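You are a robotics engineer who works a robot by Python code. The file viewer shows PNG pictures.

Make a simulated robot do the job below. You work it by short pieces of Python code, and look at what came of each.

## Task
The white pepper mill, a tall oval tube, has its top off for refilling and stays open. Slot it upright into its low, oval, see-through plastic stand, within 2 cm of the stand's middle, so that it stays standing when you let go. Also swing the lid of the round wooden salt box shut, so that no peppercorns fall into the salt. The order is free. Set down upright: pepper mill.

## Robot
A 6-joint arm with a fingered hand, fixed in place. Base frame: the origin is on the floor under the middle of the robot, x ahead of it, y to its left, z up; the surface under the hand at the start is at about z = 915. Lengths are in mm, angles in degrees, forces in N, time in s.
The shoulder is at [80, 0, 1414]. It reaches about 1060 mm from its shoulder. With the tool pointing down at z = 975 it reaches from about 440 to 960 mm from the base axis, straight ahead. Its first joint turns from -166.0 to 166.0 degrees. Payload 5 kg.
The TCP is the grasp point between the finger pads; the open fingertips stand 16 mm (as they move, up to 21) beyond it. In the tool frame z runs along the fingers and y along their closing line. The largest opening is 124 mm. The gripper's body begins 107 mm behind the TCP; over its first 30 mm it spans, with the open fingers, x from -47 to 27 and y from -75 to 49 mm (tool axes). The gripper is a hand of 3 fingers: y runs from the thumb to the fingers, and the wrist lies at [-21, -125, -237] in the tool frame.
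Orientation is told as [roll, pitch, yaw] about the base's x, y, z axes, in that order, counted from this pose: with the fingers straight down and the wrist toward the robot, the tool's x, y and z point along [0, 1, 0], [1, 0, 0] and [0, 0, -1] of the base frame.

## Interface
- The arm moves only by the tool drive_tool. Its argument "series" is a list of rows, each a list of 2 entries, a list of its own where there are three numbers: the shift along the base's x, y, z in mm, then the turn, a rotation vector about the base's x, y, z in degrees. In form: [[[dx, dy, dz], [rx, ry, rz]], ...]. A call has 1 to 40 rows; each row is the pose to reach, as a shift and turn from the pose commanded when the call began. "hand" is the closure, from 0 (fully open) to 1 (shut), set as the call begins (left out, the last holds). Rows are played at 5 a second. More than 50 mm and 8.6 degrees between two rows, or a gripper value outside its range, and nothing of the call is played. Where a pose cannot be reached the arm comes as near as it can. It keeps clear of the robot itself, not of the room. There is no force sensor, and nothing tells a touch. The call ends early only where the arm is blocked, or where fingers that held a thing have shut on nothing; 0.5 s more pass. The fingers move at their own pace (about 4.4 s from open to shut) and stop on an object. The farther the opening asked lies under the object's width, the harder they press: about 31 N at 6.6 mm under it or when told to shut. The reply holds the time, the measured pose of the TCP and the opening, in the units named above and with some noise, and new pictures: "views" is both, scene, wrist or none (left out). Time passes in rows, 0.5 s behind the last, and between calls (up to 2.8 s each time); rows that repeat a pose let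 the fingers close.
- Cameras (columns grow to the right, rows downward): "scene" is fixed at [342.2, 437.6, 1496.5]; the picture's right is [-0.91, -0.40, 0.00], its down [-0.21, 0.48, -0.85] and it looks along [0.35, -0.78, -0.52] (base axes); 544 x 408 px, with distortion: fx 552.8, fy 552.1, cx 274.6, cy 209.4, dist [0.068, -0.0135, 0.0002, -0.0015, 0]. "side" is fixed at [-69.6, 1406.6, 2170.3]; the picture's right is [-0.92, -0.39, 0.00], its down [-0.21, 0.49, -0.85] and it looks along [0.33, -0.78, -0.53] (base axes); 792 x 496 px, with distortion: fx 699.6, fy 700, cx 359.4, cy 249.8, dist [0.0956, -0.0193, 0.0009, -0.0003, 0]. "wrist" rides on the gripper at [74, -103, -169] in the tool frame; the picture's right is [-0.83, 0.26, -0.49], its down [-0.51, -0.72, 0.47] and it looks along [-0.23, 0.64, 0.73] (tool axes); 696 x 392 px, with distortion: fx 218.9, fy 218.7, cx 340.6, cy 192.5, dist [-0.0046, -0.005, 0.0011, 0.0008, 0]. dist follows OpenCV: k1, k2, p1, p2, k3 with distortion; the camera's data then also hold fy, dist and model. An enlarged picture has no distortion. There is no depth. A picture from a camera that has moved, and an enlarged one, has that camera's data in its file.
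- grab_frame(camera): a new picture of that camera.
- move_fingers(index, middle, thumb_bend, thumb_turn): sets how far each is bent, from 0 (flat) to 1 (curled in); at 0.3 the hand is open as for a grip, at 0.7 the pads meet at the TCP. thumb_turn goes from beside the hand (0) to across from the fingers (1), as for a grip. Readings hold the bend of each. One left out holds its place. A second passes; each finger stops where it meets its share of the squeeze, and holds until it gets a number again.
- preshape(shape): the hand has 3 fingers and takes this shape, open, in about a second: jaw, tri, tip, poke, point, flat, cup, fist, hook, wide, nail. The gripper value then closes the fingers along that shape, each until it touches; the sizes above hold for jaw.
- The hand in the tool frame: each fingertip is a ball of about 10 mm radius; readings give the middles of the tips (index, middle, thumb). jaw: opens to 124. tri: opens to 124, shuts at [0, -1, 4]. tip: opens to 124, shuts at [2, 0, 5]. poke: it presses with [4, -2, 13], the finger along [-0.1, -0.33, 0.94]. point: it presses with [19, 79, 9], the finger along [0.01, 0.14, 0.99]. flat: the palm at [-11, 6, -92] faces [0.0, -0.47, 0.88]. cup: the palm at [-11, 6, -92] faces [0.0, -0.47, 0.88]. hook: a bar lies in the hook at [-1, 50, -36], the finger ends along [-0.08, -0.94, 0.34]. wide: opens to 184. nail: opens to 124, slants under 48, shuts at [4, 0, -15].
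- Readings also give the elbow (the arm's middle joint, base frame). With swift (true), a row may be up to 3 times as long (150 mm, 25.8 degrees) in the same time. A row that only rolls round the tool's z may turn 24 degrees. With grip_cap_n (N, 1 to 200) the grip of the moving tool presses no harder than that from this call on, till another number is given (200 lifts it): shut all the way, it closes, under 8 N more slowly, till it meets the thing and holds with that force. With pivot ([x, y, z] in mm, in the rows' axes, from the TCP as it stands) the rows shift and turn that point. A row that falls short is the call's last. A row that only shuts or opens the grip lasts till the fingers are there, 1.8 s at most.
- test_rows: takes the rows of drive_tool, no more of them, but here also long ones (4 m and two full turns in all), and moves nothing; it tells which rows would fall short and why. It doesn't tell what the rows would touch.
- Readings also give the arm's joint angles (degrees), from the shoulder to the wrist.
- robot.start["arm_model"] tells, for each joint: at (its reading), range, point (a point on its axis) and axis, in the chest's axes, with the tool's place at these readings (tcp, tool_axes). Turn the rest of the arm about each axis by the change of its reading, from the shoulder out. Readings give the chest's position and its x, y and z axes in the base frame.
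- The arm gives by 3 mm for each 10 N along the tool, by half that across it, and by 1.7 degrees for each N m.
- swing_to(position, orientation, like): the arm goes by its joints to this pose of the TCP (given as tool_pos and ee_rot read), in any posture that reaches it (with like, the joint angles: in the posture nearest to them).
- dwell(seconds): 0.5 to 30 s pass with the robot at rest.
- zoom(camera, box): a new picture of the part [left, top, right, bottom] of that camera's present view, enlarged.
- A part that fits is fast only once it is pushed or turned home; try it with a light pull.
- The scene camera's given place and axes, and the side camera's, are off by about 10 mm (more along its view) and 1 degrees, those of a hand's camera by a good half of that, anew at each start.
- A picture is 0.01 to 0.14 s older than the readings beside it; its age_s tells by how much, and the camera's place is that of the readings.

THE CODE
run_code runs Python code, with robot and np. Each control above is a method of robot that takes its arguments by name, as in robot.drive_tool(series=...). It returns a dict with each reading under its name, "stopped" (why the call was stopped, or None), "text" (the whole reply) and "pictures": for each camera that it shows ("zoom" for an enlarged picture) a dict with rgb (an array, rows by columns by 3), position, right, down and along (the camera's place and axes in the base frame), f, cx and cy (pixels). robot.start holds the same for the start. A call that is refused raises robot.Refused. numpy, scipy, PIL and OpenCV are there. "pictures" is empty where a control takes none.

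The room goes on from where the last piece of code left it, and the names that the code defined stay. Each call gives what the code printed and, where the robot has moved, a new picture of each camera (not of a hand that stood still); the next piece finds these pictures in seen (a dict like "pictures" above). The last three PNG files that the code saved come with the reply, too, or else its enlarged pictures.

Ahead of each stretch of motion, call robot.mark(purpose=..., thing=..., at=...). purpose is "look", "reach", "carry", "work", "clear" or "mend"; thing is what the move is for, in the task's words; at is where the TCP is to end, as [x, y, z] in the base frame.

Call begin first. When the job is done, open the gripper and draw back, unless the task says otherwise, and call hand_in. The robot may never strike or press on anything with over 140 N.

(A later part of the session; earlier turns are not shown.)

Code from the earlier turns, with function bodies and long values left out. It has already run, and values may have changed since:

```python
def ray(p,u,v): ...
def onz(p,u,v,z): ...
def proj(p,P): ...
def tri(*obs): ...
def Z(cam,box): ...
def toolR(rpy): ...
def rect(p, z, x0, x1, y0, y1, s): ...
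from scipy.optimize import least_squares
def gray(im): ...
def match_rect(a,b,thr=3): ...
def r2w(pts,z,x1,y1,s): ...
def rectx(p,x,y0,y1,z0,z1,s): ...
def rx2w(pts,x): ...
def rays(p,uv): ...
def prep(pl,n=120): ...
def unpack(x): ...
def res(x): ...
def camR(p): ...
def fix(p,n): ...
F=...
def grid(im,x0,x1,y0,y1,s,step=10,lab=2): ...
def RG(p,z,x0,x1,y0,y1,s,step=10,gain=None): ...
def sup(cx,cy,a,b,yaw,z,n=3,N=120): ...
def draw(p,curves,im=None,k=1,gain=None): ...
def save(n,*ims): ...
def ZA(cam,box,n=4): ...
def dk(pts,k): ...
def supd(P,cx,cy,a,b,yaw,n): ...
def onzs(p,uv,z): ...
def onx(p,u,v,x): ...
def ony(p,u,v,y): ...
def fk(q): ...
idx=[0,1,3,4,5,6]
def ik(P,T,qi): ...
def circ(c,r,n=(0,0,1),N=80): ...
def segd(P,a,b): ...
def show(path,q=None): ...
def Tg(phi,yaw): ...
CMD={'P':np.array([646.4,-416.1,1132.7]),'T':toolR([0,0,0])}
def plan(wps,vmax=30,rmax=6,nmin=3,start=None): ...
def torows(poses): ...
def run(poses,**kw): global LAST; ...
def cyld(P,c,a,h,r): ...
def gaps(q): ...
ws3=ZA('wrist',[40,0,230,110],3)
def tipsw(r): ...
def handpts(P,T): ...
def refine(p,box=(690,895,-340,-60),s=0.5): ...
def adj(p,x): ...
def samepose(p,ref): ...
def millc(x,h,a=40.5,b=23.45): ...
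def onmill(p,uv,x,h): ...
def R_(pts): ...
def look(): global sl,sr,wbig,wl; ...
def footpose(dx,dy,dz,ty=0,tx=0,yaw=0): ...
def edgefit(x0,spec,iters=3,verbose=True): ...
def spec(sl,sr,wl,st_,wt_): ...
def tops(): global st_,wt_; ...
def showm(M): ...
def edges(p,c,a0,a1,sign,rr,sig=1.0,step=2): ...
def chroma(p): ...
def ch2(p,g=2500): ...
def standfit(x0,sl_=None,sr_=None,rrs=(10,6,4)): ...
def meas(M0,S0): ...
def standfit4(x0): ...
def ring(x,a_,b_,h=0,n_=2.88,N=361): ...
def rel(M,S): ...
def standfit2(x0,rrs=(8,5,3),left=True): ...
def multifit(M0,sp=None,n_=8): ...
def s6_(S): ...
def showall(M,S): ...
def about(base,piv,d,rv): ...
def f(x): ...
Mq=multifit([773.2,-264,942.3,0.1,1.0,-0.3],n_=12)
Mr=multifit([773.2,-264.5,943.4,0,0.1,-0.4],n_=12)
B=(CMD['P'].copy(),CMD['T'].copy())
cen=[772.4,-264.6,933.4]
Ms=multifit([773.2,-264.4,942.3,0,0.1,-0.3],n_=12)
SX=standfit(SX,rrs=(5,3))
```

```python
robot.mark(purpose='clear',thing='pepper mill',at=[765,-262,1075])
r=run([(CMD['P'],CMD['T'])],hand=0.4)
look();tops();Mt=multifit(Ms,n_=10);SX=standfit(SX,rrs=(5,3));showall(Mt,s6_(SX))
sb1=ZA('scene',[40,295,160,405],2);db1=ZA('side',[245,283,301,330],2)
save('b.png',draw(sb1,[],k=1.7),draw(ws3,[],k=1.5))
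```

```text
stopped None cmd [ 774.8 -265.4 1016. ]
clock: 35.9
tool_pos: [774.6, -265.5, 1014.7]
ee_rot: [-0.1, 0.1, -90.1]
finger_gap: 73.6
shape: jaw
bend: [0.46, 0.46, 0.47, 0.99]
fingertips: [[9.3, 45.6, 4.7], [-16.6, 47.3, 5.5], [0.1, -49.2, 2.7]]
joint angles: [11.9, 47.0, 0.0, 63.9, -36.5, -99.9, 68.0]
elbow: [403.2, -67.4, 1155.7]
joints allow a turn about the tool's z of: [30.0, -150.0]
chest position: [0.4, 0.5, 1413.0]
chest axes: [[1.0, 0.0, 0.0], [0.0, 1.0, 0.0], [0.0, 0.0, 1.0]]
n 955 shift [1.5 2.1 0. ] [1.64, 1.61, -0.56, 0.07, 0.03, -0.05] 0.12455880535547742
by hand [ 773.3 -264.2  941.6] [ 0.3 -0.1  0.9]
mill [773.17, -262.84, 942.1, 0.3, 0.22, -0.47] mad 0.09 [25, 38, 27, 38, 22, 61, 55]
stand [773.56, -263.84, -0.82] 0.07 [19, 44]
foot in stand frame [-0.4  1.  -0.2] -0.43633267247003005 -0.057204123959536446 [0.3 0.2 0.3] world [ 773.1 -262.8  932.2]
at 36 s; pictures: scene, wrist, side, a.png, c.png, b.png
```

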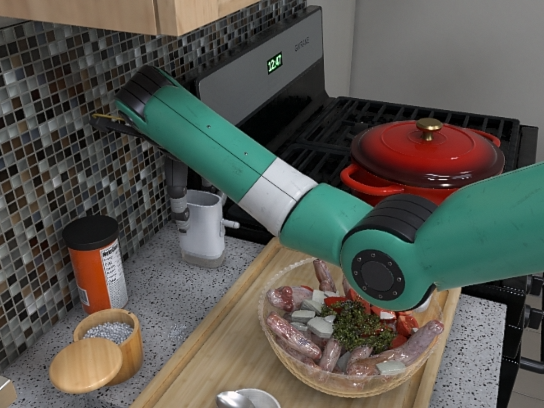

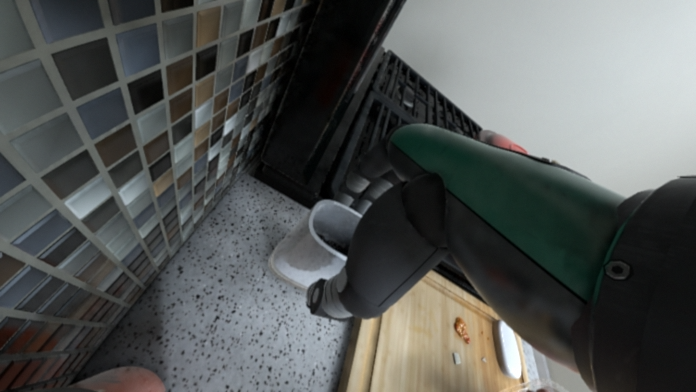

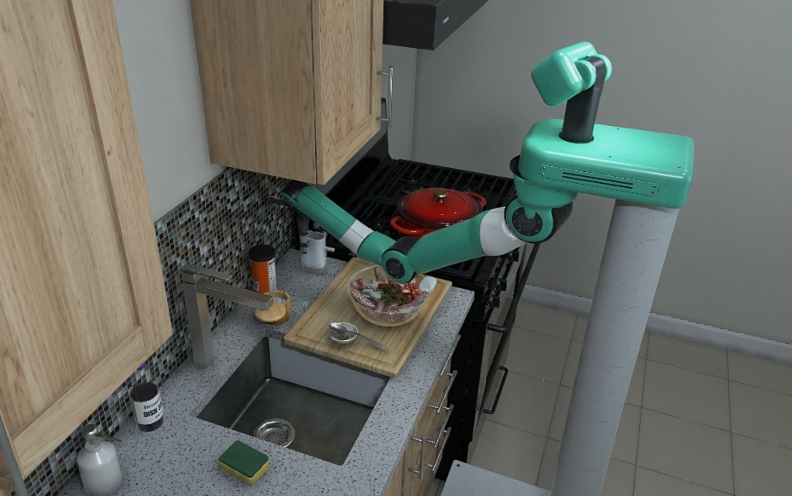

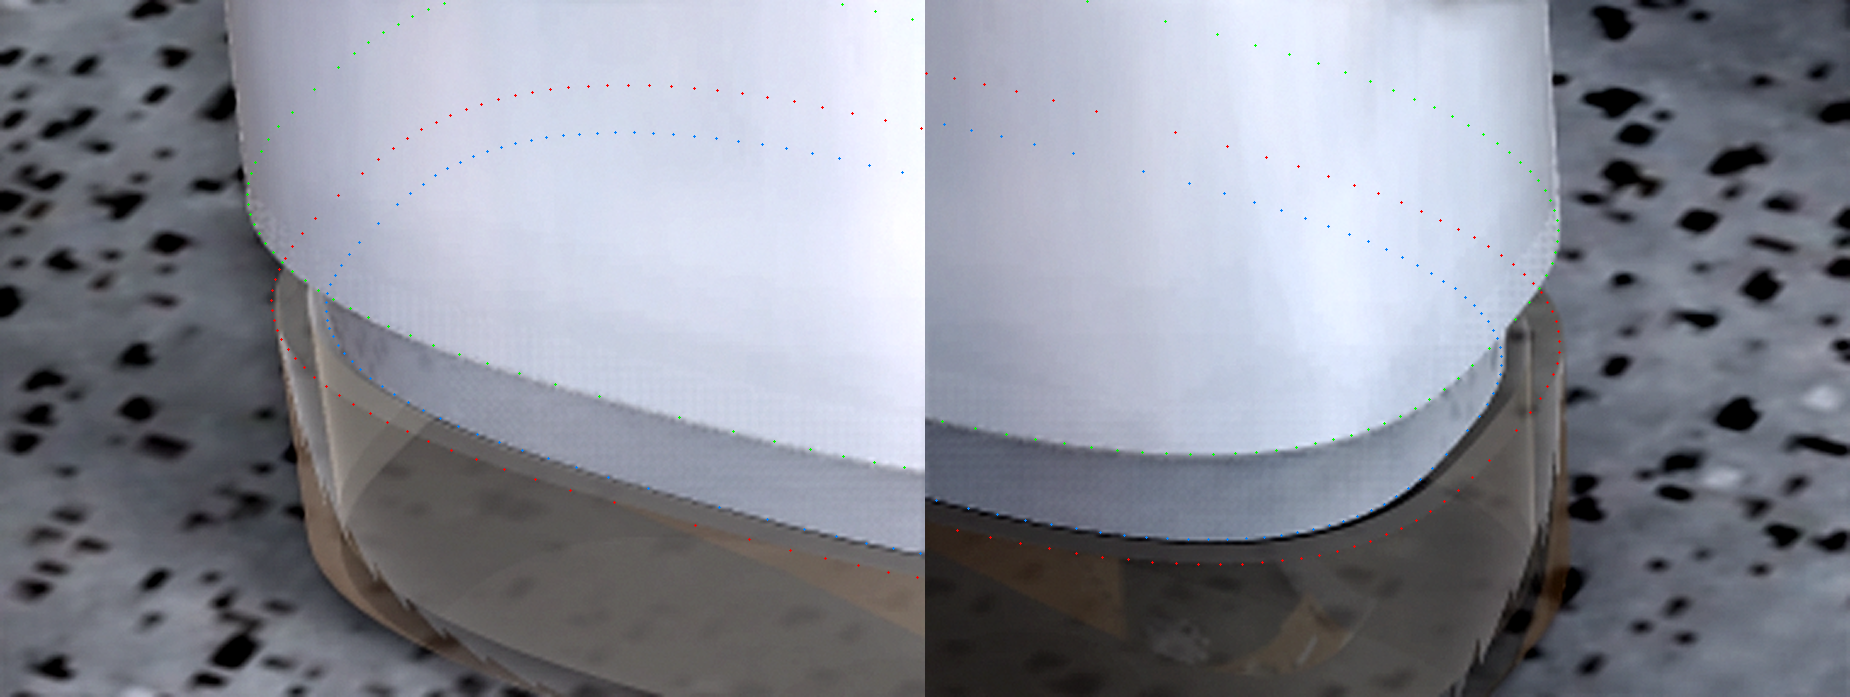

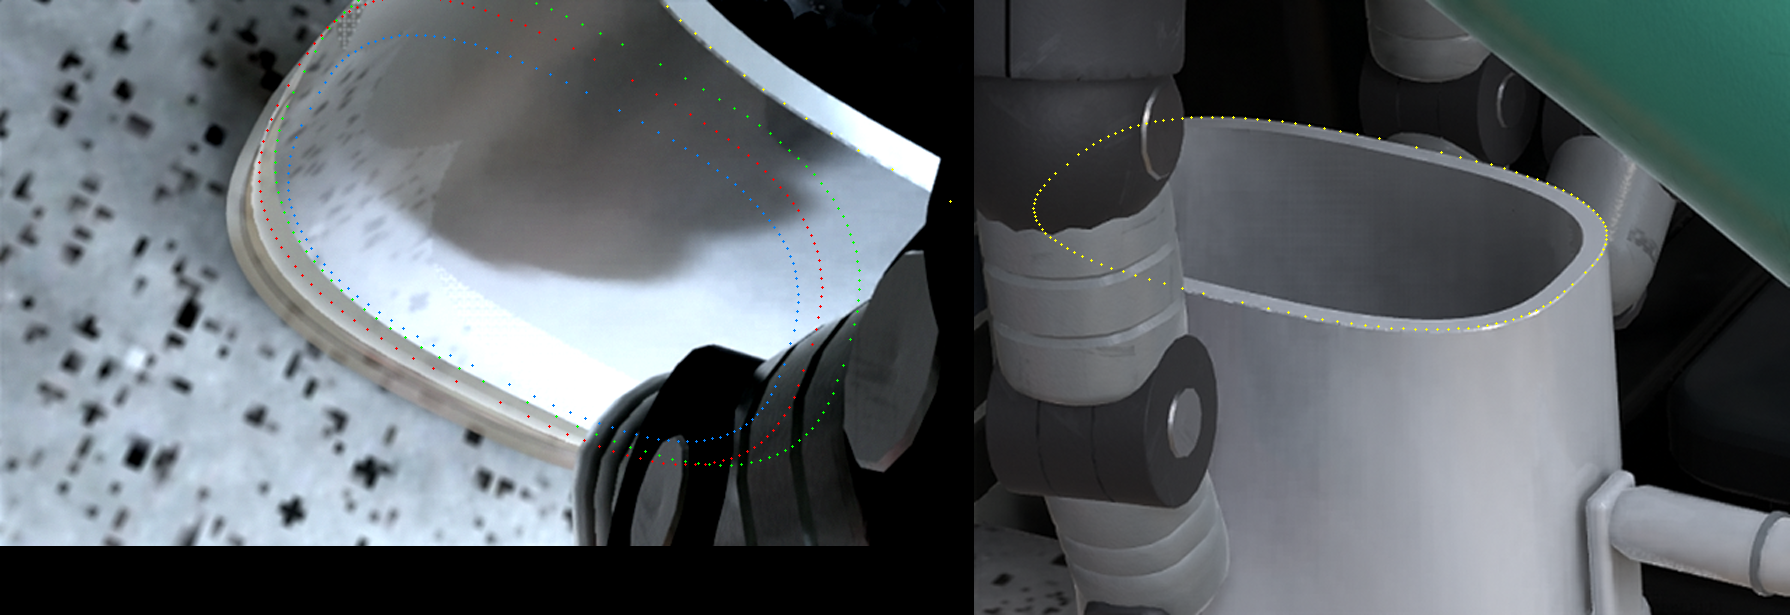

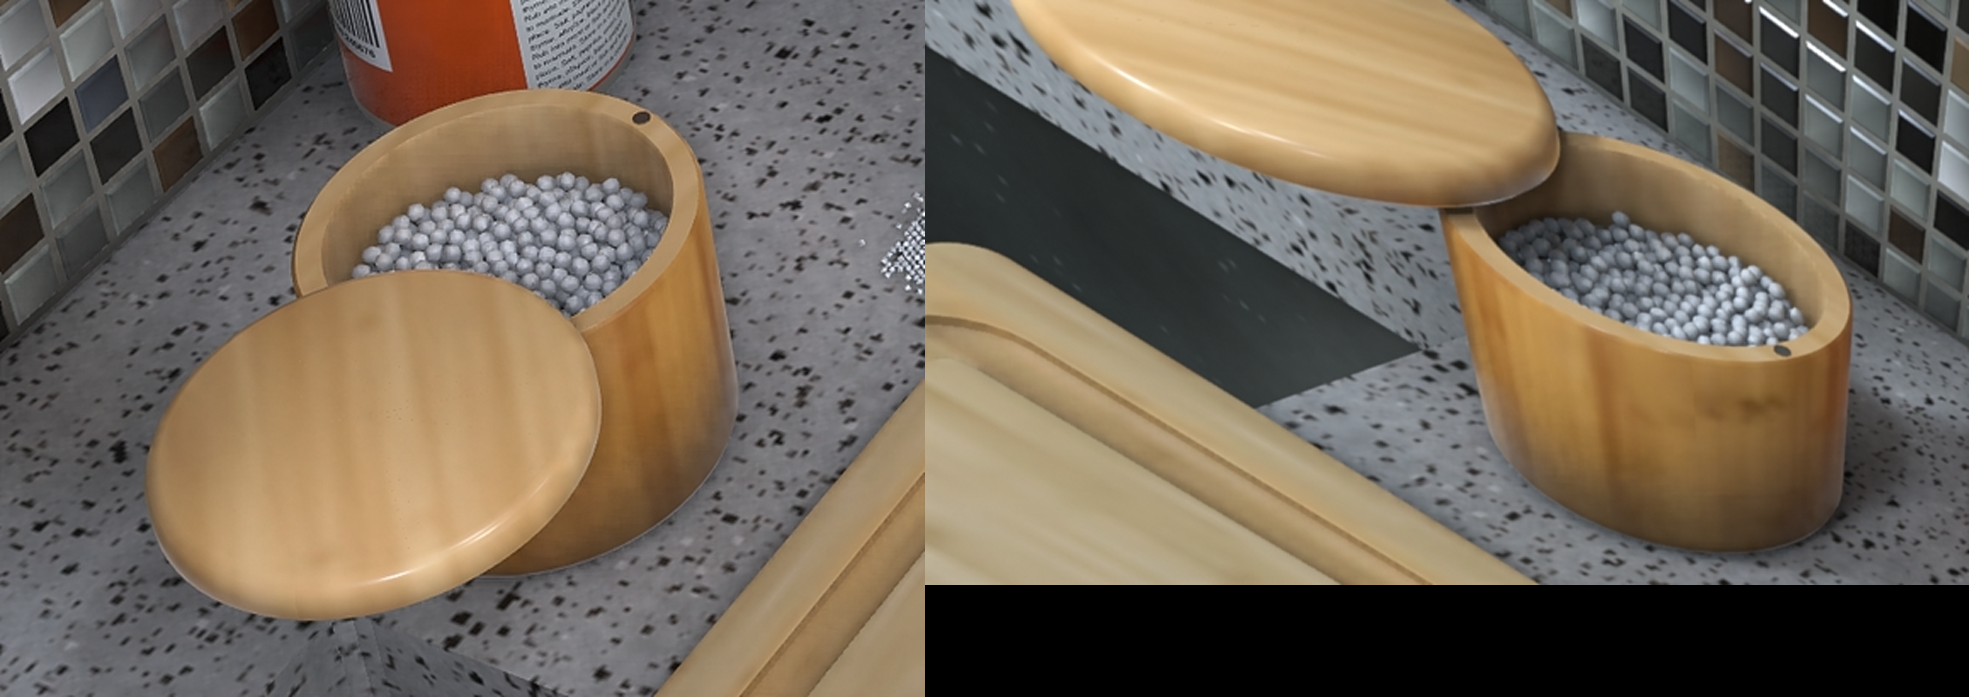

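```python
lid_s=dk([(146,470),(165,410),(220,345),(300,298),(380,272),(440,269),(520,286),(575,325),(601,400),(585,470),(540,530),(470,582),(390,612),(310,621),(230,603),(170,555)],1.7)
lid_w=dk(np.array([(1015,5),(1050,65),(1130,125),(1230,168),(1330,196),(1430,207),(1510,198),(1550,175),(1560,140),(1545,95),(1500,48),(1440,10)])-[925,0],1.5)
lid_w0=np.array([(5,34),(80,39),(160,58),(225,90),(262,122),(272,150),(255,175),(200,190),(130,189),(60,179),(5,163)],float)
def raydisc(p,uv,x):
    o=np.array(p['position']);d=rays(p,uv);out=[]
    for di in d:
        t0=(982-o[2])/di[2];t=t0+np.linspace(-40,40,321);P=o+t[:,None]*di
        rr=np.hypot(P[:,0]-x[0],P[:,1]-x[1])-(x[2]-3.5);zz=np.maximum(977+3.5-P[:,2],P[:,2]-(x[3]-3.5))
        out.append((np.hypot(np.maximum(rr,0),np.maximum(zz,0))+np.minimum(np.maximum(rr,zz),0)).min()-3.5)
    return np.array(out)
s_=least_squares(lambda x:np.r_[raydisc(sb1,lid_s,x),raydisc(ws3,lid_w,x),raydisc(F['ws'],lid_w0,x)],[747,65,42,988],diff_step=1e-4);LID=s_.x;print('lid',LID,np.std(s_.fun))
box_s=dk([(293,270),(310,205),(380,135),(470,97),(550,88),(630,102),(685,140),(699,190),(680,250),(630,303)],1.7)
box_w=dk(np.array([(1580,132),(1680,162),(1780,218),(1840,275),(1850,320),(1820,353),(1740,361),(1640,338),(1540,292),(1470,240)])-[925,0],1.5)
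s_=least_squares(lambda x:np.concatenate([np.hypot(*(onzs(p,uv,x[3])[:,:2]-x[:2]).T)-x[2] for p,uv in ((sb1,box_s),(ws3,box_w))]),[768,0,42,976]);BOX=s_.x;print('box',BOX,np.std(s_.fun))
dot=np.array([759.11,-38.45]);u=(BOX[:2]-dot)/np.linalg.norm(BOX[:2]-dot)
d=LID[:2]-BOX[:2];t=d@d/(2*d@u);PIV=BOX[:2]+u*t
a0=np.degrees(np.arctan2(*(LID[:2]-PIV)[::-1]));a1=np.degrees(np.arctan2(*(-u)[::-1]))%360
print('pivot',PIV,t,a0,a1)
```

```text
lid [746.8  63.8  43.1 986.4] 0.5343284686793147
box [768.1  -0.   41.5 977. ] 0.9595017768541882
pivot [777.   38.4] 39.471181003309304 140.04558222914454 256.8623714136063
at 36 s; pictures: none, as the robot has not moved
```

```python
PIV=np.array([777.1,38.4]);RA=39.5
def dirv(a): return np.array([np.cos(np.radians(a)),np.sin(np.radians(a))])
def tipxy(a,extra=0,off=85): return PIV+RA*dirv(a)+(42.3+10+extra)*dirv(a-off)
TIP=np.array([5,1.3,3.6])
def tippose(xy,z,yaw,pitch=0):
    T=toolR([0,pitch,yaw]);return (np.r_[xy,z]-T@TIP,T)
tap=np.array([[x,y,z] for x in range(625,835,10) for y in (230,268) for z in (1155,1186)]+[[x,230,1225] for x in range(730,860,10)]+[[828,230,z] for z in range(915,1200,10)])
def tapgap(P,T,q):
    J=fk(q)[2];cam=P+T@np.array([76,-120,-195])
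    return round(np.linalg.norm(tap-cam,axis=1).min()-32),round(np.linalg.norm(tap-J[5],axis=1).min()-50)
def show2(path,q,every=1):
    for i,(P,T) in enumerate(path):
        q,e=ik(np.array(P,float),T,q)
        if i%every==0 or i==len(path)-1: print(np.array(P),'q',q[idx],'e%.1f'%e,'w',fk(q)[2][5],'bowl',gaps(q),'tap',tapgap(P,T,q))
    return q
qn=np.array(r['joint angles'])
p1=plan([([774.5,-265,1062],CMD['T']),([775,-215,1085],toolR([0,0,-78])),([775,-40,1080],toolR([0,0,-35])),tippose(tipxy(140,14),1030,3)],vmax=38,rmax=7.5)
q=show2(p1,qn,2);print(len(p1))
p2=[tippose(tipxy(140,12),983,3)]+[tippose(tipxy(a_),983,3-(a_-140)/117*28) for a_ in np.linspace(140,257,9)]
show2(p2,q);
```

```text
[ 774.7 -265.4 1028.2] q [  11.9   47.3   65.2  -36.6 -100.9   67.2] e0.0 w [ 752.4 -141.3 1266. ] bowl (84, 73) tap (344, 324)
[ 774.7 -250.8 1076.2] q [  10.9   48.5   70.7  -37.  -105.1   61.3] e0.0 w [ 745.5 -127.9 1313.8] bowl (96, 82) tap (328, 319)
[ 775.  -204.7 1085. ] q [   7.9   45.1   78.9  -35.2 -104.9   52.5] e0.0 w [ 723.1  -89.2 1322.5] bowl (78, 63) tap (273, 284)
[ 775.  -158.5 1084.4] q [   5.1   41.9   85.2  -32.1 -103.6   44.8] e0.0 w [ 701.5  -55.3 1321.9] bowl (56, 54) tap (221, 253)
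[ 775.  -112.5 1083.2] q [   2.5   39.3   90.   -28.3 -102.1   37.6] e0.0 w [ 682.7  -25.8 1320.7] bowl (42, 47) tap (176, 227)
[ 775.   -66.7 1081.3] q [  -0.    37.3   93.5  -24.  -100.5   30.7] e0.0 w [ 667.5    0.2 1318.8] bowl (34, 37) tap (136, 206)
[ 775.2  -20.9 1078.2] q [ -2.3  35.9  95.7 -19.2 -98.7  24.1] e0.0 w [ 656.6   23.6 1315.6] bowl (32, 32) tap (103, 187)
[ 777.    24.4 1068. ] q [ -4.5  34.7  96.  -14.  -95.9  17.7] e0.0 w [ 652.1   44.9 1305.5] bowl (33, 31) tap (78, 166)
[ 780.1   69.  1052.2] q [ -6.5  33.9  94.6  -8.6 -92.4  11.3] e0.0 w [ 653.6   65.1 1289.7] bowl (35, 33) tap (60, 143)
[ 783.2  105.7 1036.8] q [ -8.   33.7  92.2  -4.1 -89.1   5.6] e0.0 w [ 658.9   81.8 1274.3] bowl (39, 36) tap (36, 122)
[ 783.8  113.  1033.6] q [ -8.3  33.7  91.6  -3.2 -88.4   4.4] e0.0 w [ 660.3   85.1 1271.1] bowl (40, 37) tap (32, 117)
20
[782.7 111.4 986.6] q [ -8.2  30.6  88.9  -3.1 -82.7   4.6] e0.0 w [ 659.2   83.5 1224.1] bowl (34, 36) tap (17, 101)
[775.8 101.6 986.6] q [ -7.3  29.6  90.7  -2.6 -83.4   3.8] e0.0 w [ 652.3   73.7 1224.1] bowl (30, 35) tap (27, 111)
[758.3  99.4 986.6] q [ -8.1  27.3  94.6  -5.2 -85.2   7.3] e0.0 w [ 633.3   79.1 1224.1] bowl (34, 40) tap (22, 106)
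[741.9  92.9 986.6] q [ -8.5  25.2  98.1  -7.5 -87.   10.5] e0.0 w [ 615.9   80.3 1224.1] bowl (36, 47) tap (21, 105)
[727.7  82.6 986.6] q [ -8.5  23.4 101.1  -9.5 -88.5  13.1] e0.0 w [ 601.2   77.7 1224.1] bowl (38, 52) tap (25, 109)
[716.6  69.2 986.6] q [ -8.   21.9 103.4 -11.3 -89.8  15.4] e0.0 w [ 590.    72.  1224.1] bowl (37, 56) tap (33, 116)
[709.2  53.4 986.6] q [ -7.2  21.  104.9 -12.9 -90.9  17.5] e0.0 w [ 583.    64.  1224.1] bowl (36, 59) tap (42, 125)
[706.1  36.5 986.6] q [ -6.2  20.6 105.5 -14.3 -91.5  19.4] e0.0 w [ 580.8   54.7 1224.1] bowl (32, 58) tap (53, 135)
[707.5  19.3 986.6] q [ -5.1  20.8 105.2 -15.6 -91.9  21.3] e0.0 w [ 583.5   45.2 1224.1] bowl (28, 55) tap (64, 143)
[713.1   3.2 986.6] q [ -4.1  21.6 103.9 -17.  -92.   23.3] e0.0 w [ 591.    36.6 1224.1] bowl (23, 50) tap (75, 150)
at 36 s; pictures: none, as the robot has not moved
```

```python
p1=plan([([774.5,-264.5,1062],CMD['T']),([778,-215,1086],toolR([0,0,-78])),([783,-40,1082],toolR([0,0,-33])),tippose(tipxy(140,13),1028,12)],vmax=38,rmax=7.5)
q=show2(p1,qn,3)
t_=robot.test_rows(series=torows(p1))['text'];print(t_);assert 'every row is in reach' in t_
robot.mark(purpose='reach',thing='lid of the salt box',at=[float(v) for v in tippose(tipxy(140,10),983,12)[0]])
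r=run(p1)
r=robot.preshape(shape='poke');print(r['text'])
sp1=ZA('scene',[0,250,200,400],1);wp1=ZA('wrist',[230,140,480,340],2);dp1=ZA('side',[215,240,335,335],1)
cs=[circ(BOX[[0,1,3]],42),circ([LID[0],LID[1],982],42.5),tipsw(r)]
save('a.png',draw(sp1,cs,k=1.6),draw(dp1,cs,k=1.3));save('b.png',draw(wp1,cs,k=2))
```

```text
[ 774.6 -265.4 1028.2] q [  11.9   47.3   65.2  -36.6 -100.9   67.2] e0.0 w [ 752.3 -141.2 1266. ] bowl (83, 73) tap (344, 324)
[ 777.3 -227.8 1084.5] q [   9.3   47.3   74.4  -36.3 -105.1   56.8] e0.0 w [ 736.9 -107.9 1322. ] bowl (92, 75) tap (300, 302)
[ 780.2 -159.4 1085.6] q [   5.1   42.6   84.   -32.  -103.2   45. ] e0.0 w [ 706.6  -56.3 1323. ] bowl (60, 57) tap (222, 254)
[ 782.1  -92.  1084. ] q [   1.5   39.2   90.5  -25.9 -100.6   34. ] e0.0 w [ 681.3  -15.4 1321.5] bowl (41, 46) tap (158, 218)
[ 783.1  -27.1 1081. ] q [ -1.5  36.9  94.2 -18.2 -97.9  23. ] e0.0 w [ 663.9   15.6 1318.5] bowl (34, 35) tap (110, 193)
[ 783.7   34.8 1066.3] q [ -3.9  35.1  94.9  -9.3 -94.   11.9] e0.0 w [ 657.2   39.1 1303.8] bowl (32, 31) tap (82, 169)
[ 784.    93.3 1041.1] q [ -5.8  34.1  92.3   0.2 -89.4  -0.2] e0.0 w [ 662.2   58.8 1278.6] bowl (32, 32) tap (57, 142)
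[ 784.1  112.1 1031.6] q [ -6.3  34.   90.7   3.4 -87.9  -4.6] e0.0 w [ 666.4   65.2 1269.1] bowl (33, 33) tap (48, 132)
every row is in reach
fingertips at the last pose, as now bent (base frame): [[827.0, 130.0, 1026.0], [833.0, 106.0, 1026.0], [736.0, 102.0, 1028.0]]
stopped None cmd [ 784.1  112.1 1031.6]
clock: 40.7
tool_pos: [784.8, 113.2, 1028.9]
ee_rot: [0.0, -0.2, 12.0]
finger_gap: 73.6
shape: jaw
bend: [0.46, 0.46, 0.47, 0.99]
fingertips: [[9.3, 45.6, 4.7], [-16.6, 47.3, 5.5], [0.4, -47.8, 3.1]]
joint angles: [-6.4, 34.0, 0.0, 90.4, 3.4, -87.5, -4.6]
elbow: [342.4, 30.3, 1091.1]
joints allow a turn about the tool's z of: [100.0, -100.0]
chest position: [0.4, 0.5, 1413.0]
chest axes: [[1.0, 0.0, -0.0001], [0.0, 1.0, 0.0], [0.0001, 0.0, 1.0]]
clock: 42.3
tool_pos: [784.9, 113.1, 1029.3]
ee_rot: [0.0, -0.3, 12.0]
finger_gap: 0.0
shape: poke
bend: [0.68, 0.9, 1.0, 0.93]
fingertips: [[4.0, 6.8, 6.0], [-12.9, -3.8, -49.7], [13.8, -0.9, -45.0]]
joint angles: [-6.4, 34.0, 0.0, 90.5, 3.4, -87.5, -4.6]
elbow: [344.5, 29.2, 1093.8]
chest position: [0.3, 0.5, 1413.0]
chest axes: [[1.0, 0.0, 0.0], [0.0, 1.0, 0.0], [0.0, 0.0, 1.0]]
at 42 s; pictures: scene, wrist, side, a.png, b.png
```

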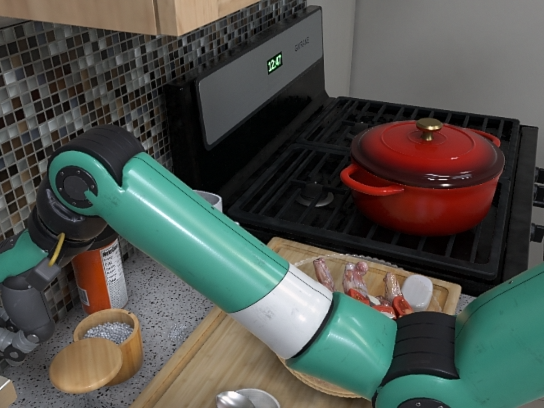

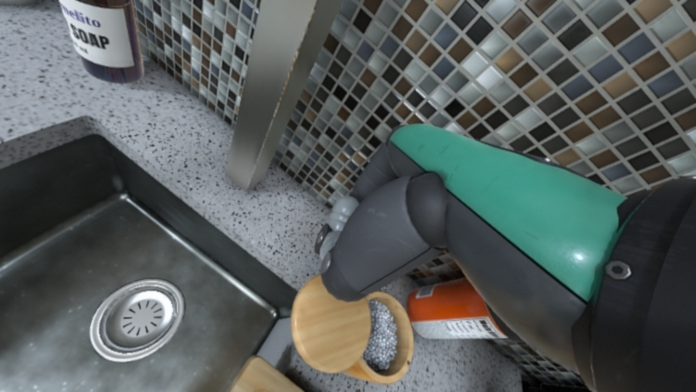

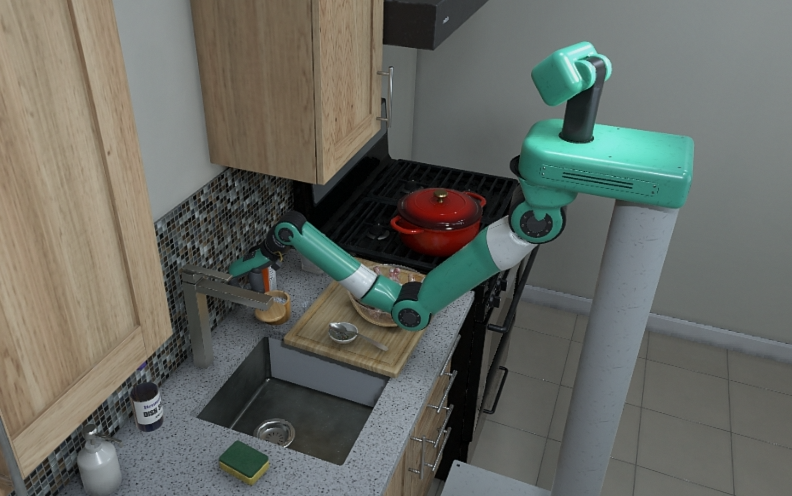

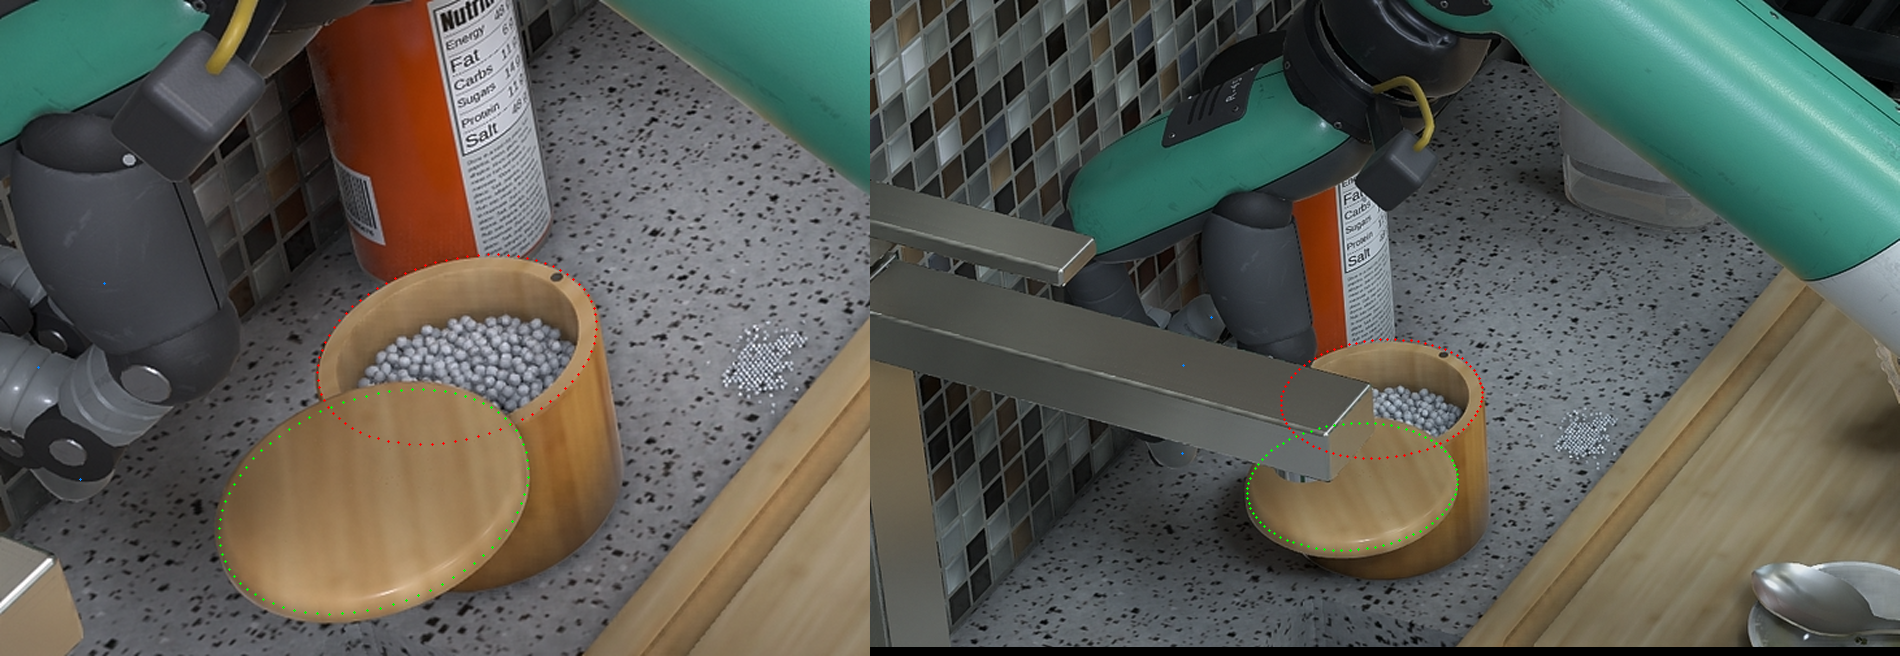

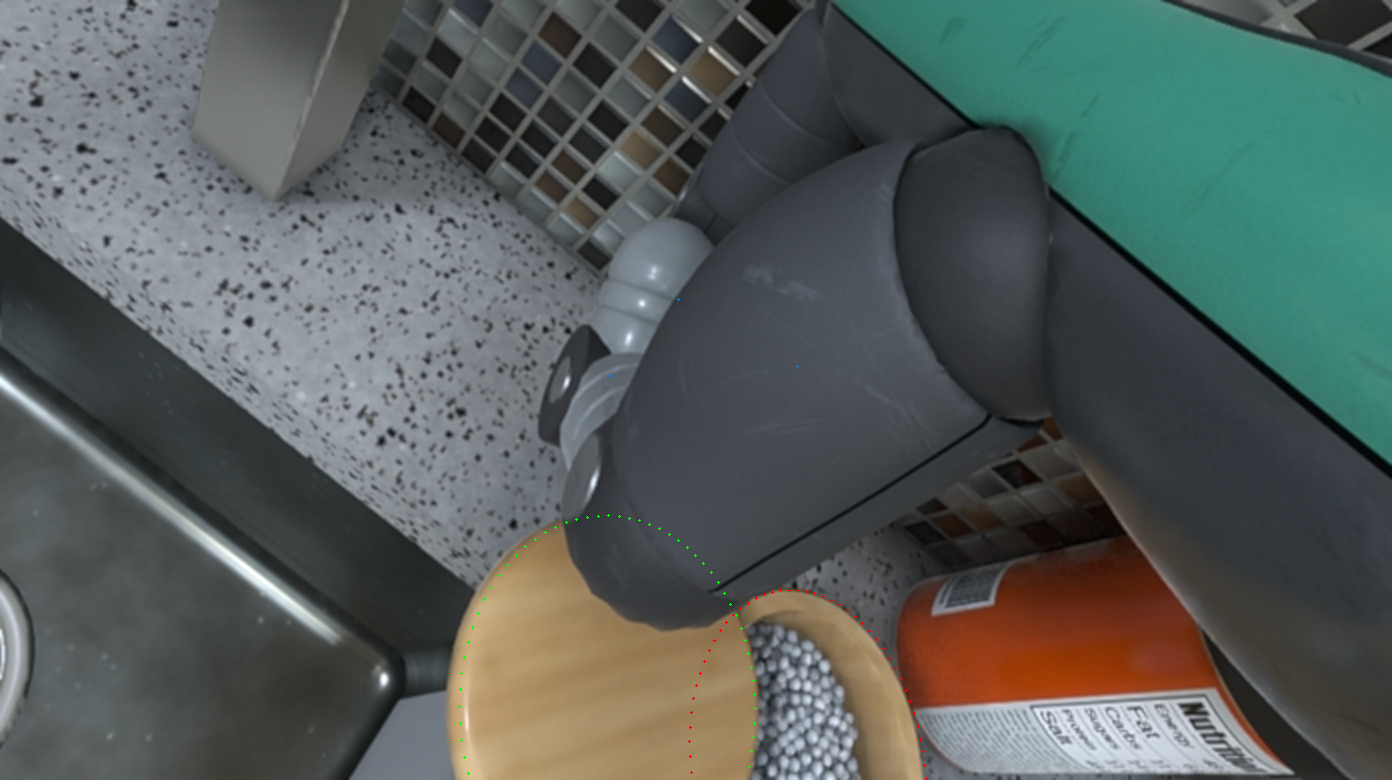

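```python
TIP=np.array([4,6.8,6.0]);ZT=984.0
def yawat(a): return 12-(a-140)/117*47
def lidpose(a,extra=0,z=None): return tippose(tipxy(a,extra),ZT if z is None else z,yawat(a))
p2=plan([lidpose(140,11,990),lidpose(140,2)],vmax=18,rmax=6)[:-1]+[lidpose(a_) for a_ in (141,148,157,167,177,186,192)]
q=show2(p2,np.array(r['joint angles']),3)
show2([lidpose(a_) for a_ in (220,240,257)],q)
robot.mark(purpose='work',thing='lid of the salt box',at=[float(v) for v in lidpose(257)[0]])
r=run(p2)
def lidlook(a):
    global sp1,wp1,dp1
    sp1=ZA('scene',[30,280,200,408],1);wp1=ZA('wrist',[250,180,480,392],2);dp1=ZA('side',[235,275,320,335],1)
    cs=[circ(BOX[[0,1,3]],42),circ(np.r_[PIV+RA*dirv(a),982],42.5),tipsw(LAST)[:1],circ([768.1,0,913],41)]
    save('a.png',draw(sp1,cs,k=1.6),draw(dp1,cs,k=1.3));save('b.png',draw(wp1,cs,k=2))
lidlook(192)
```

```text
[ 783.9  112.1 1026.3] q [ -6.3  33.7  90.4   3.4 -87.2  -4.7] e0.0 w [ 666.3   65.2 1263.8] bowl (32, 32) tap (45, 131)
[774.7 107.  992.3] q [ -5.9  30.3  90.4   3.7 -83.9  -5.2] e0.0 w [ 657.1   60.1 1229.8] bowl (25, 30) tap (42, 125)
[750.5  99.  990. ] q [ -6.9  26.7  96.2  -1.  -85.9   1.5] e0.0 w [ 628.1   66.4 1227.5] bowl (29, 38) tap (34, 119)
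[720.6  82.4 990. ] q [ -8.3  22.7 102.7  -8.8 -89.4  12. ] e0.0 w [ 594.2   75.2 1227.5] bowl (38, 54) tap (28, 113)
[715.8  77.3 990. ] q [ -8.4  22.1 103.6 -10.3 -90.1  14. ] e0.0 w [ 589.2   75.5 1227.5] bowl (39, 57) tap (29, 114)
[702.1  48.6 990. ] q [ -8.2  20.7 105.9 -16.6 -93.   22.4] e0.0 w [ 577.6   71.5 1227.5] bowl (40, 62) tap (37, 121)
[702.1  26.  990. ] q [ -7.5  21.1 105.3 -20.6 -94.6  28.1] e0.0 w [ 581.9   66.1 1227.5] bowl (37, 59) tap (48, 125)
[708.6   7.8 990. ] q [ -6.9  22.5 103.1 -23.8 -95.7  33.1] e0.0 w [ 594.1   61.9 1227.5] bowl (33, 52) tap (59, 126)
stopped None cmd [715.8  77.3 990. ]
clock: 45.0
tool_pos: [715.1, 76.3, 989.2]
ee_rot: [0.0, -0.1, -8.9]
finger_gap: 0.0
shape: poke
bend: [0.7, 0.93, 1.0, 1.0]
fingertips: [[3.9, 1.5, 4.5], [-13.0, -5.7, -55.5], [8.2, -3.7, -49.5]]
joint angles: [-8.3, 22.1, 0.0, 103.7, -10.3, -90.0, 13.9]
elbow: [271.1, 28.4, 1044.0]
joints allow a turn about the tool's z of: [70.0, -110.0]
chest position: [0.3, 0.5, 1413.0]
chest axes: [[1.0, 0.0, 0.0], [0.0, 1.0, 0.0], [0.0, 0.0, 1.0]]
at 45 s; pictures: scene, wrist, side, a.png, b.png
```

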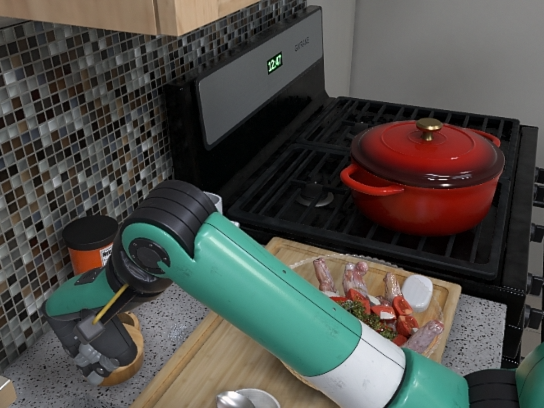

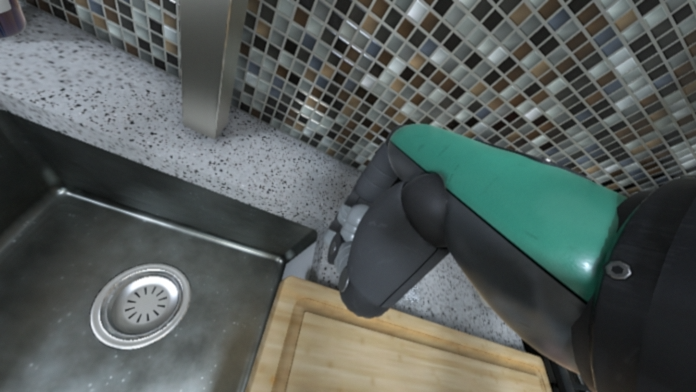

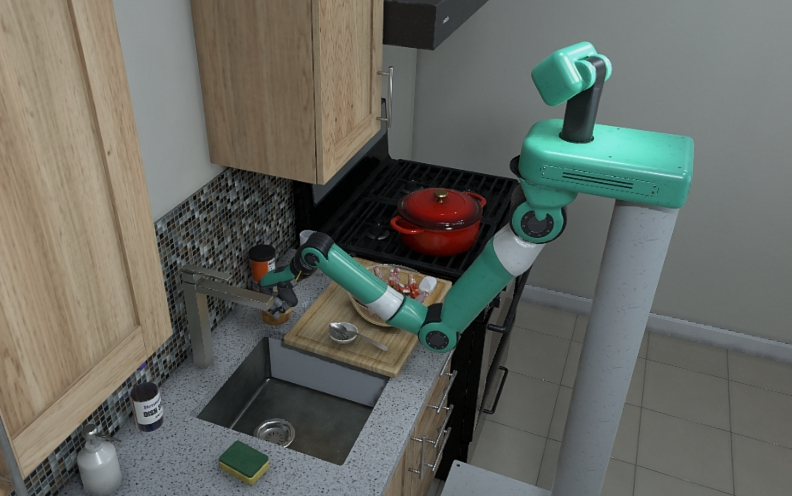

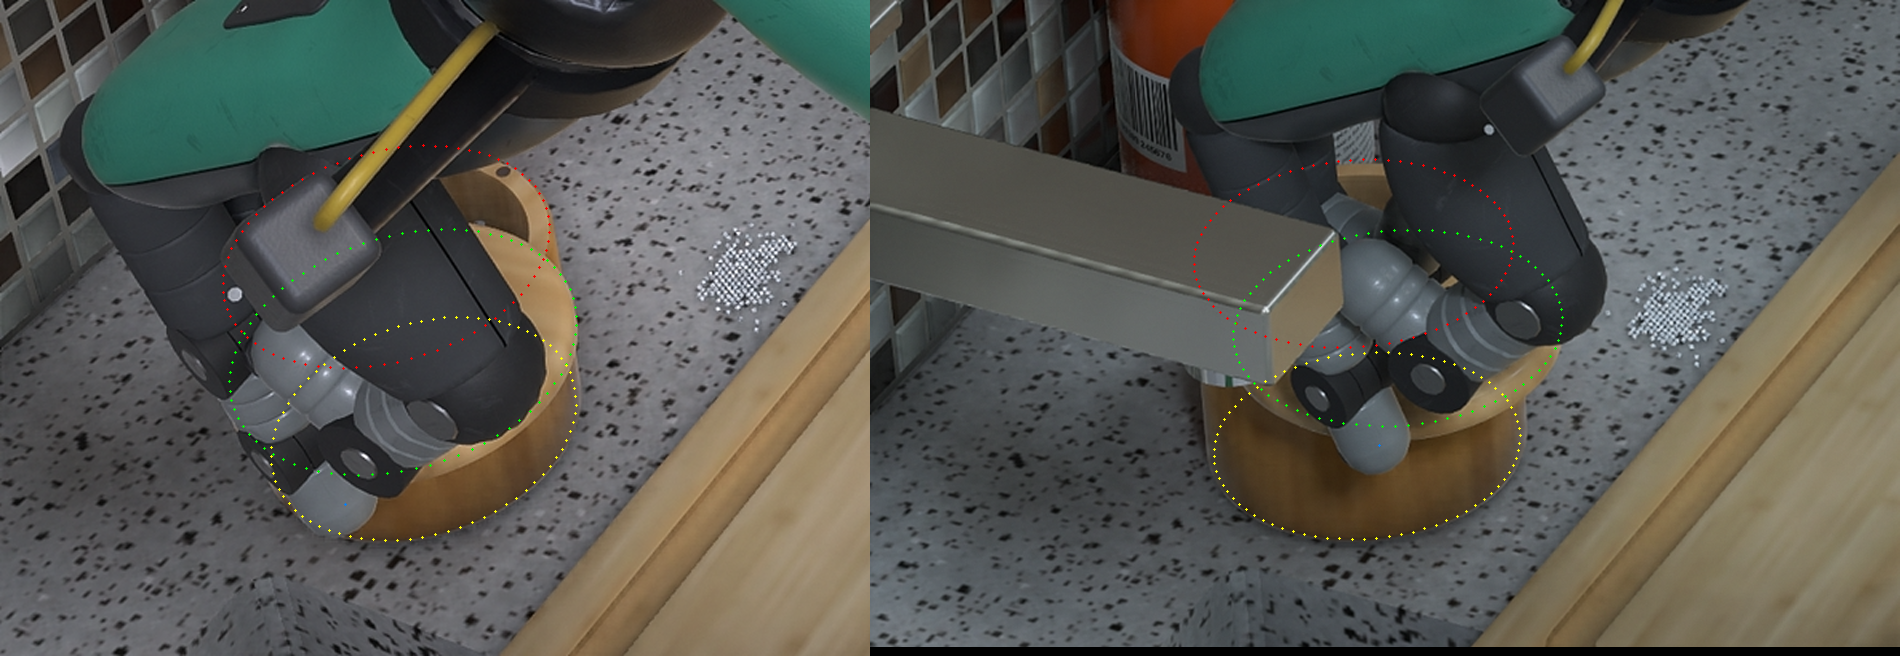

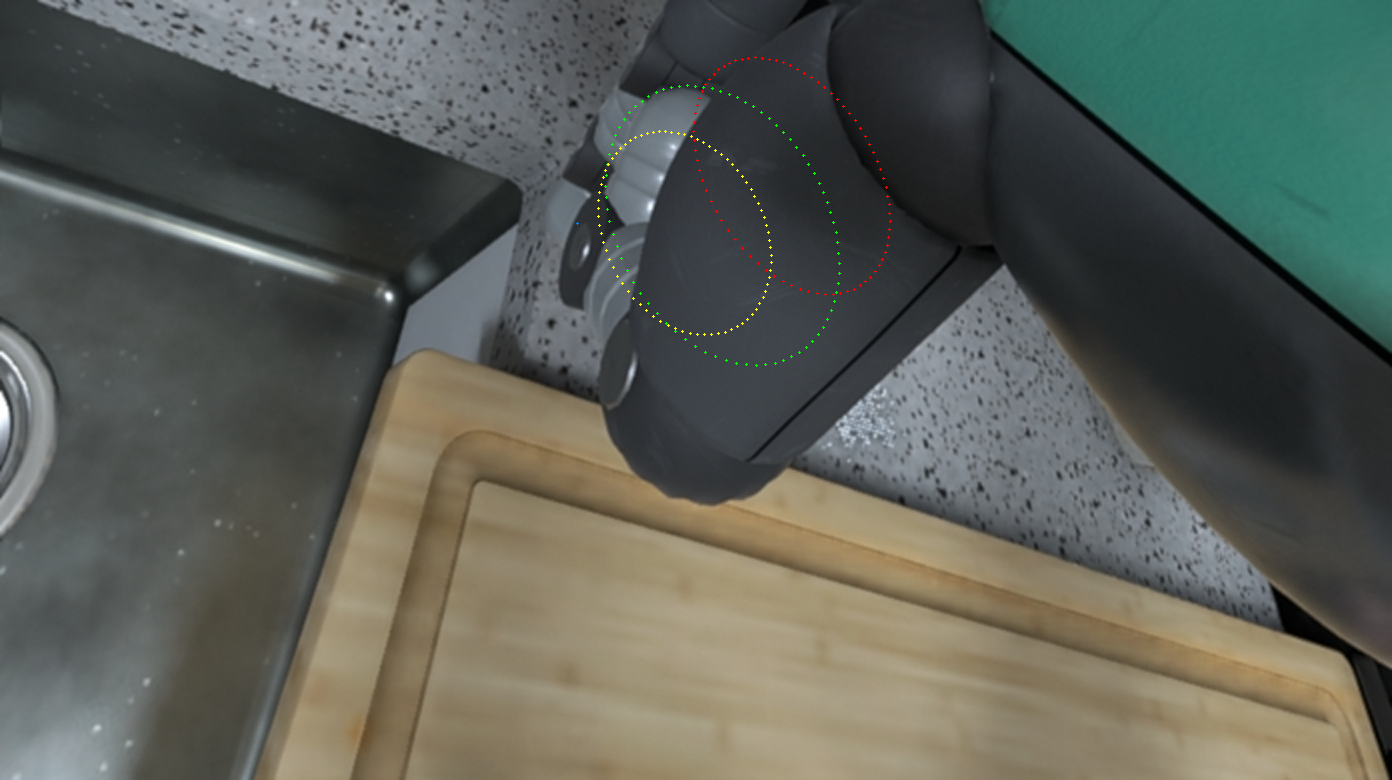

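```python
print('dot now',onz(sp1,*dk([(503,171)],1.6)[0],976.2))
TIP=np.array([3.9,1.5,4.5]);ZT=983.5
r=run([lidpose(a_) for a_ in (198,207,217,227,236,244,249)])
lidlook(252)
```

```text
dot now [759.5 -38.9 976.2]
stopped None cmd [709.3  13.4 988. ]
clock: 46.8
tool_pos: [709.0, 13.2, 987.6]
ee_rot: [0.3, 0.2, -31.8]
finger_gap: 0.0
shape: poke
bend: [0.7, 0.93, 1.0, 1.0]
fingertips: [[3.9, 1.5, 4.5], [-13.0, -5.7, -55.5], [8.2, -3.7, -49.5]]
joint angles: [-6.6, 22.1, 0.0, 103.5, -21.8, -94.6, 30.6]
elbow: [271.3, 23.0, 1047.4]
joints allow a turn about the tool's z of: [50.0, -120.0]
chest position: [0.3, 0.5, 1413.0]
chest axes: [[1.0, 0.0, 0.0], [0.0, 1.0, 0.0], [0.0, 0.0, 1.0]]
at 47 s; pictures: scene, wrist, side, a.png, b.png
```

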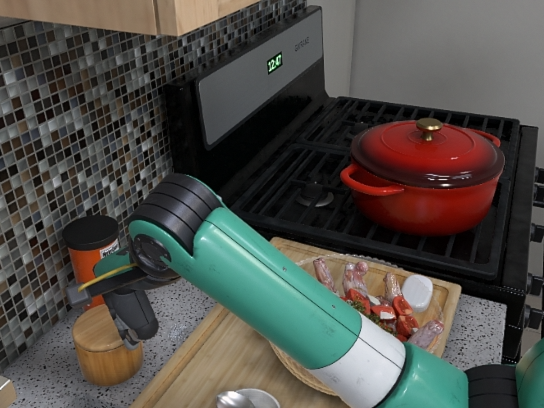

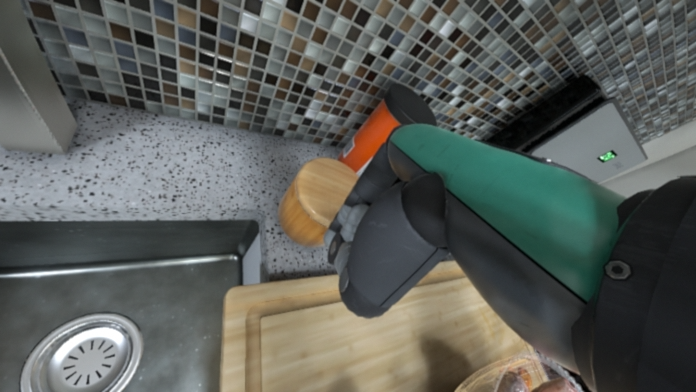

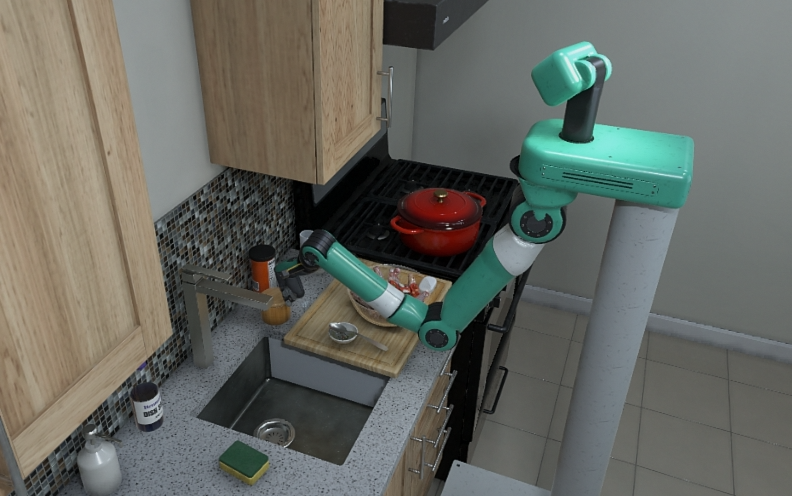

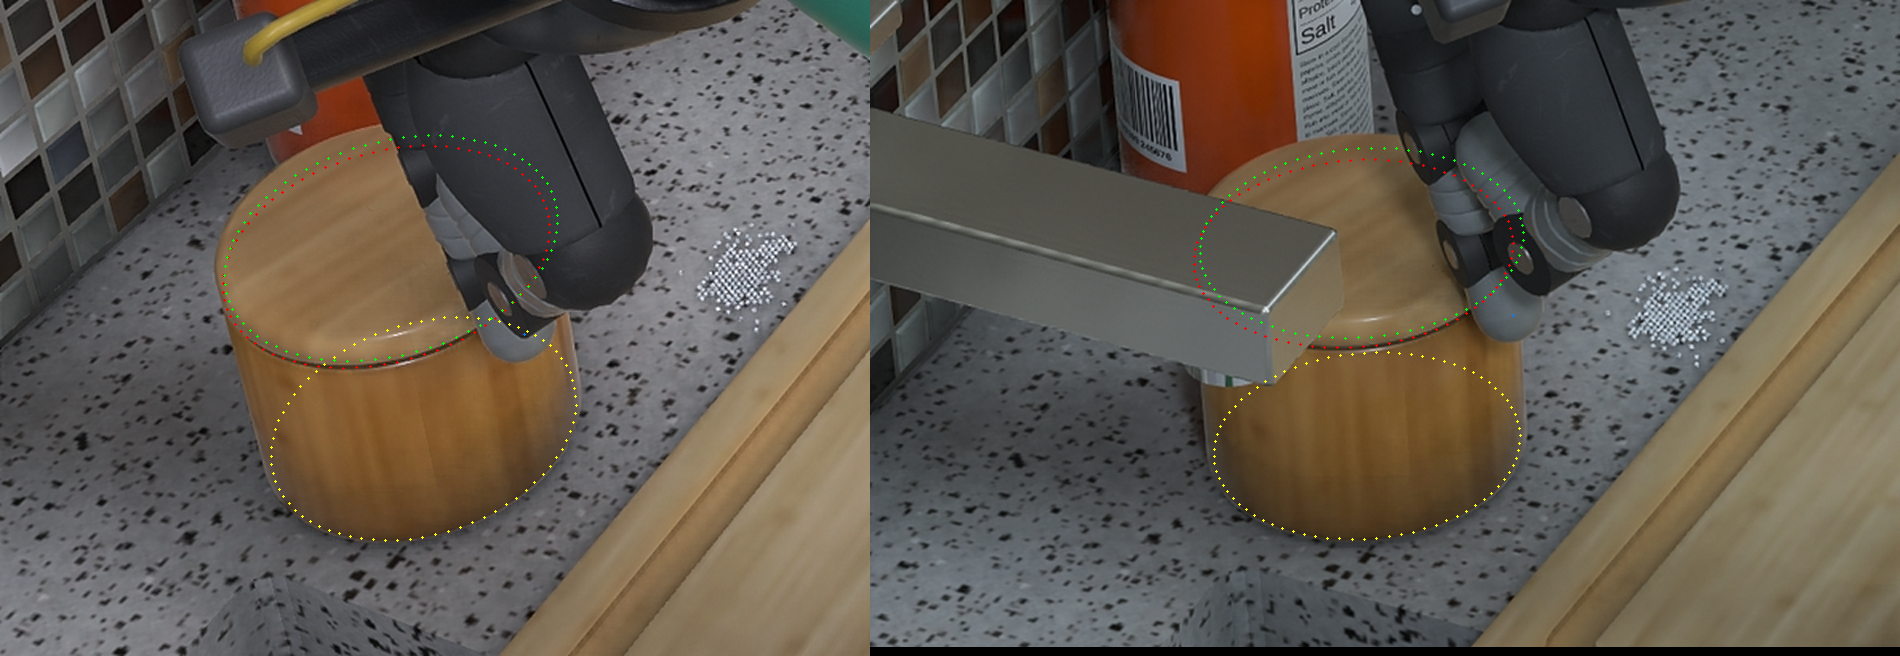

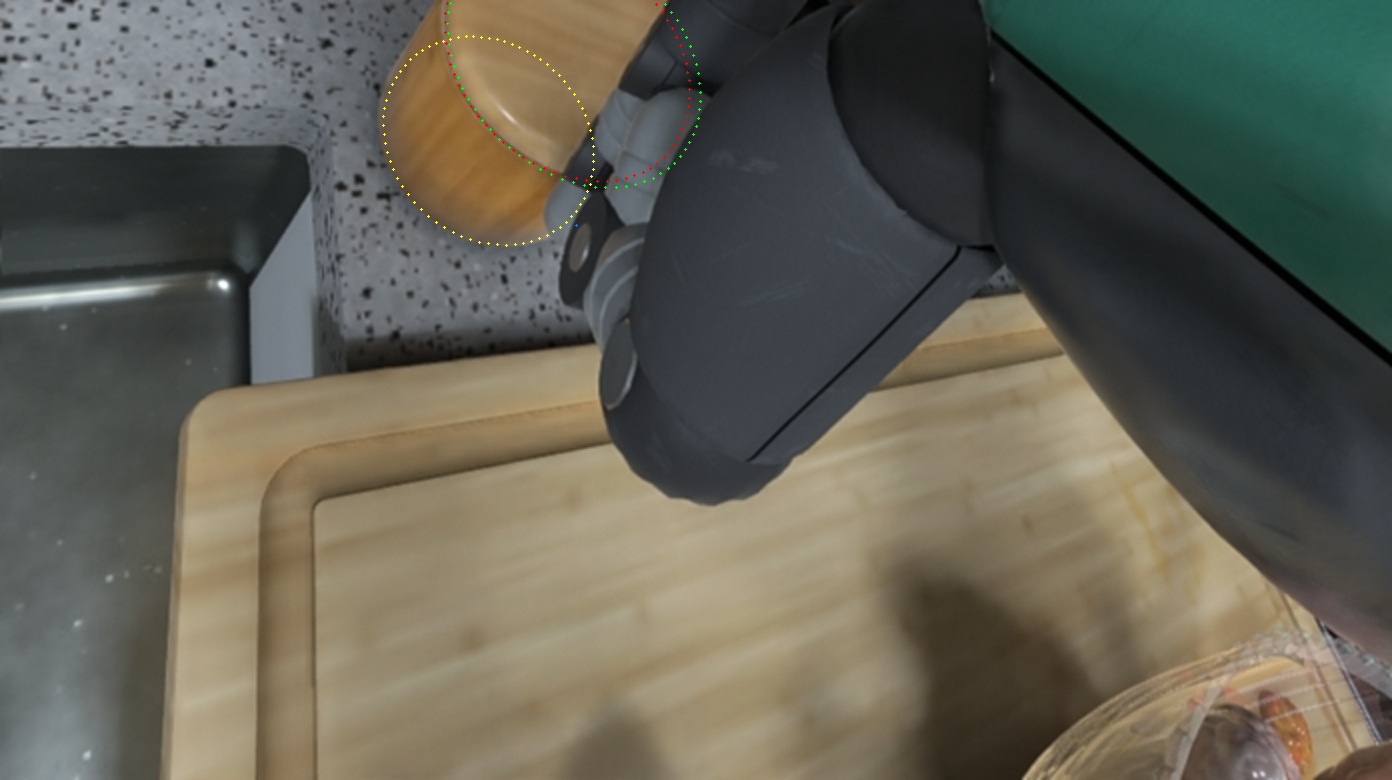

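```python
sp2=ZA('scene',[62,295,152,390],2);wp2=ZA('wrist',[265,145,385,255],3)
save('a.png',draw(sp2,[],k=2.2));save('b.png',draw(wp2,[],k=2.2))
```

```text
at 47 s; pictures: a.png, b.png
```

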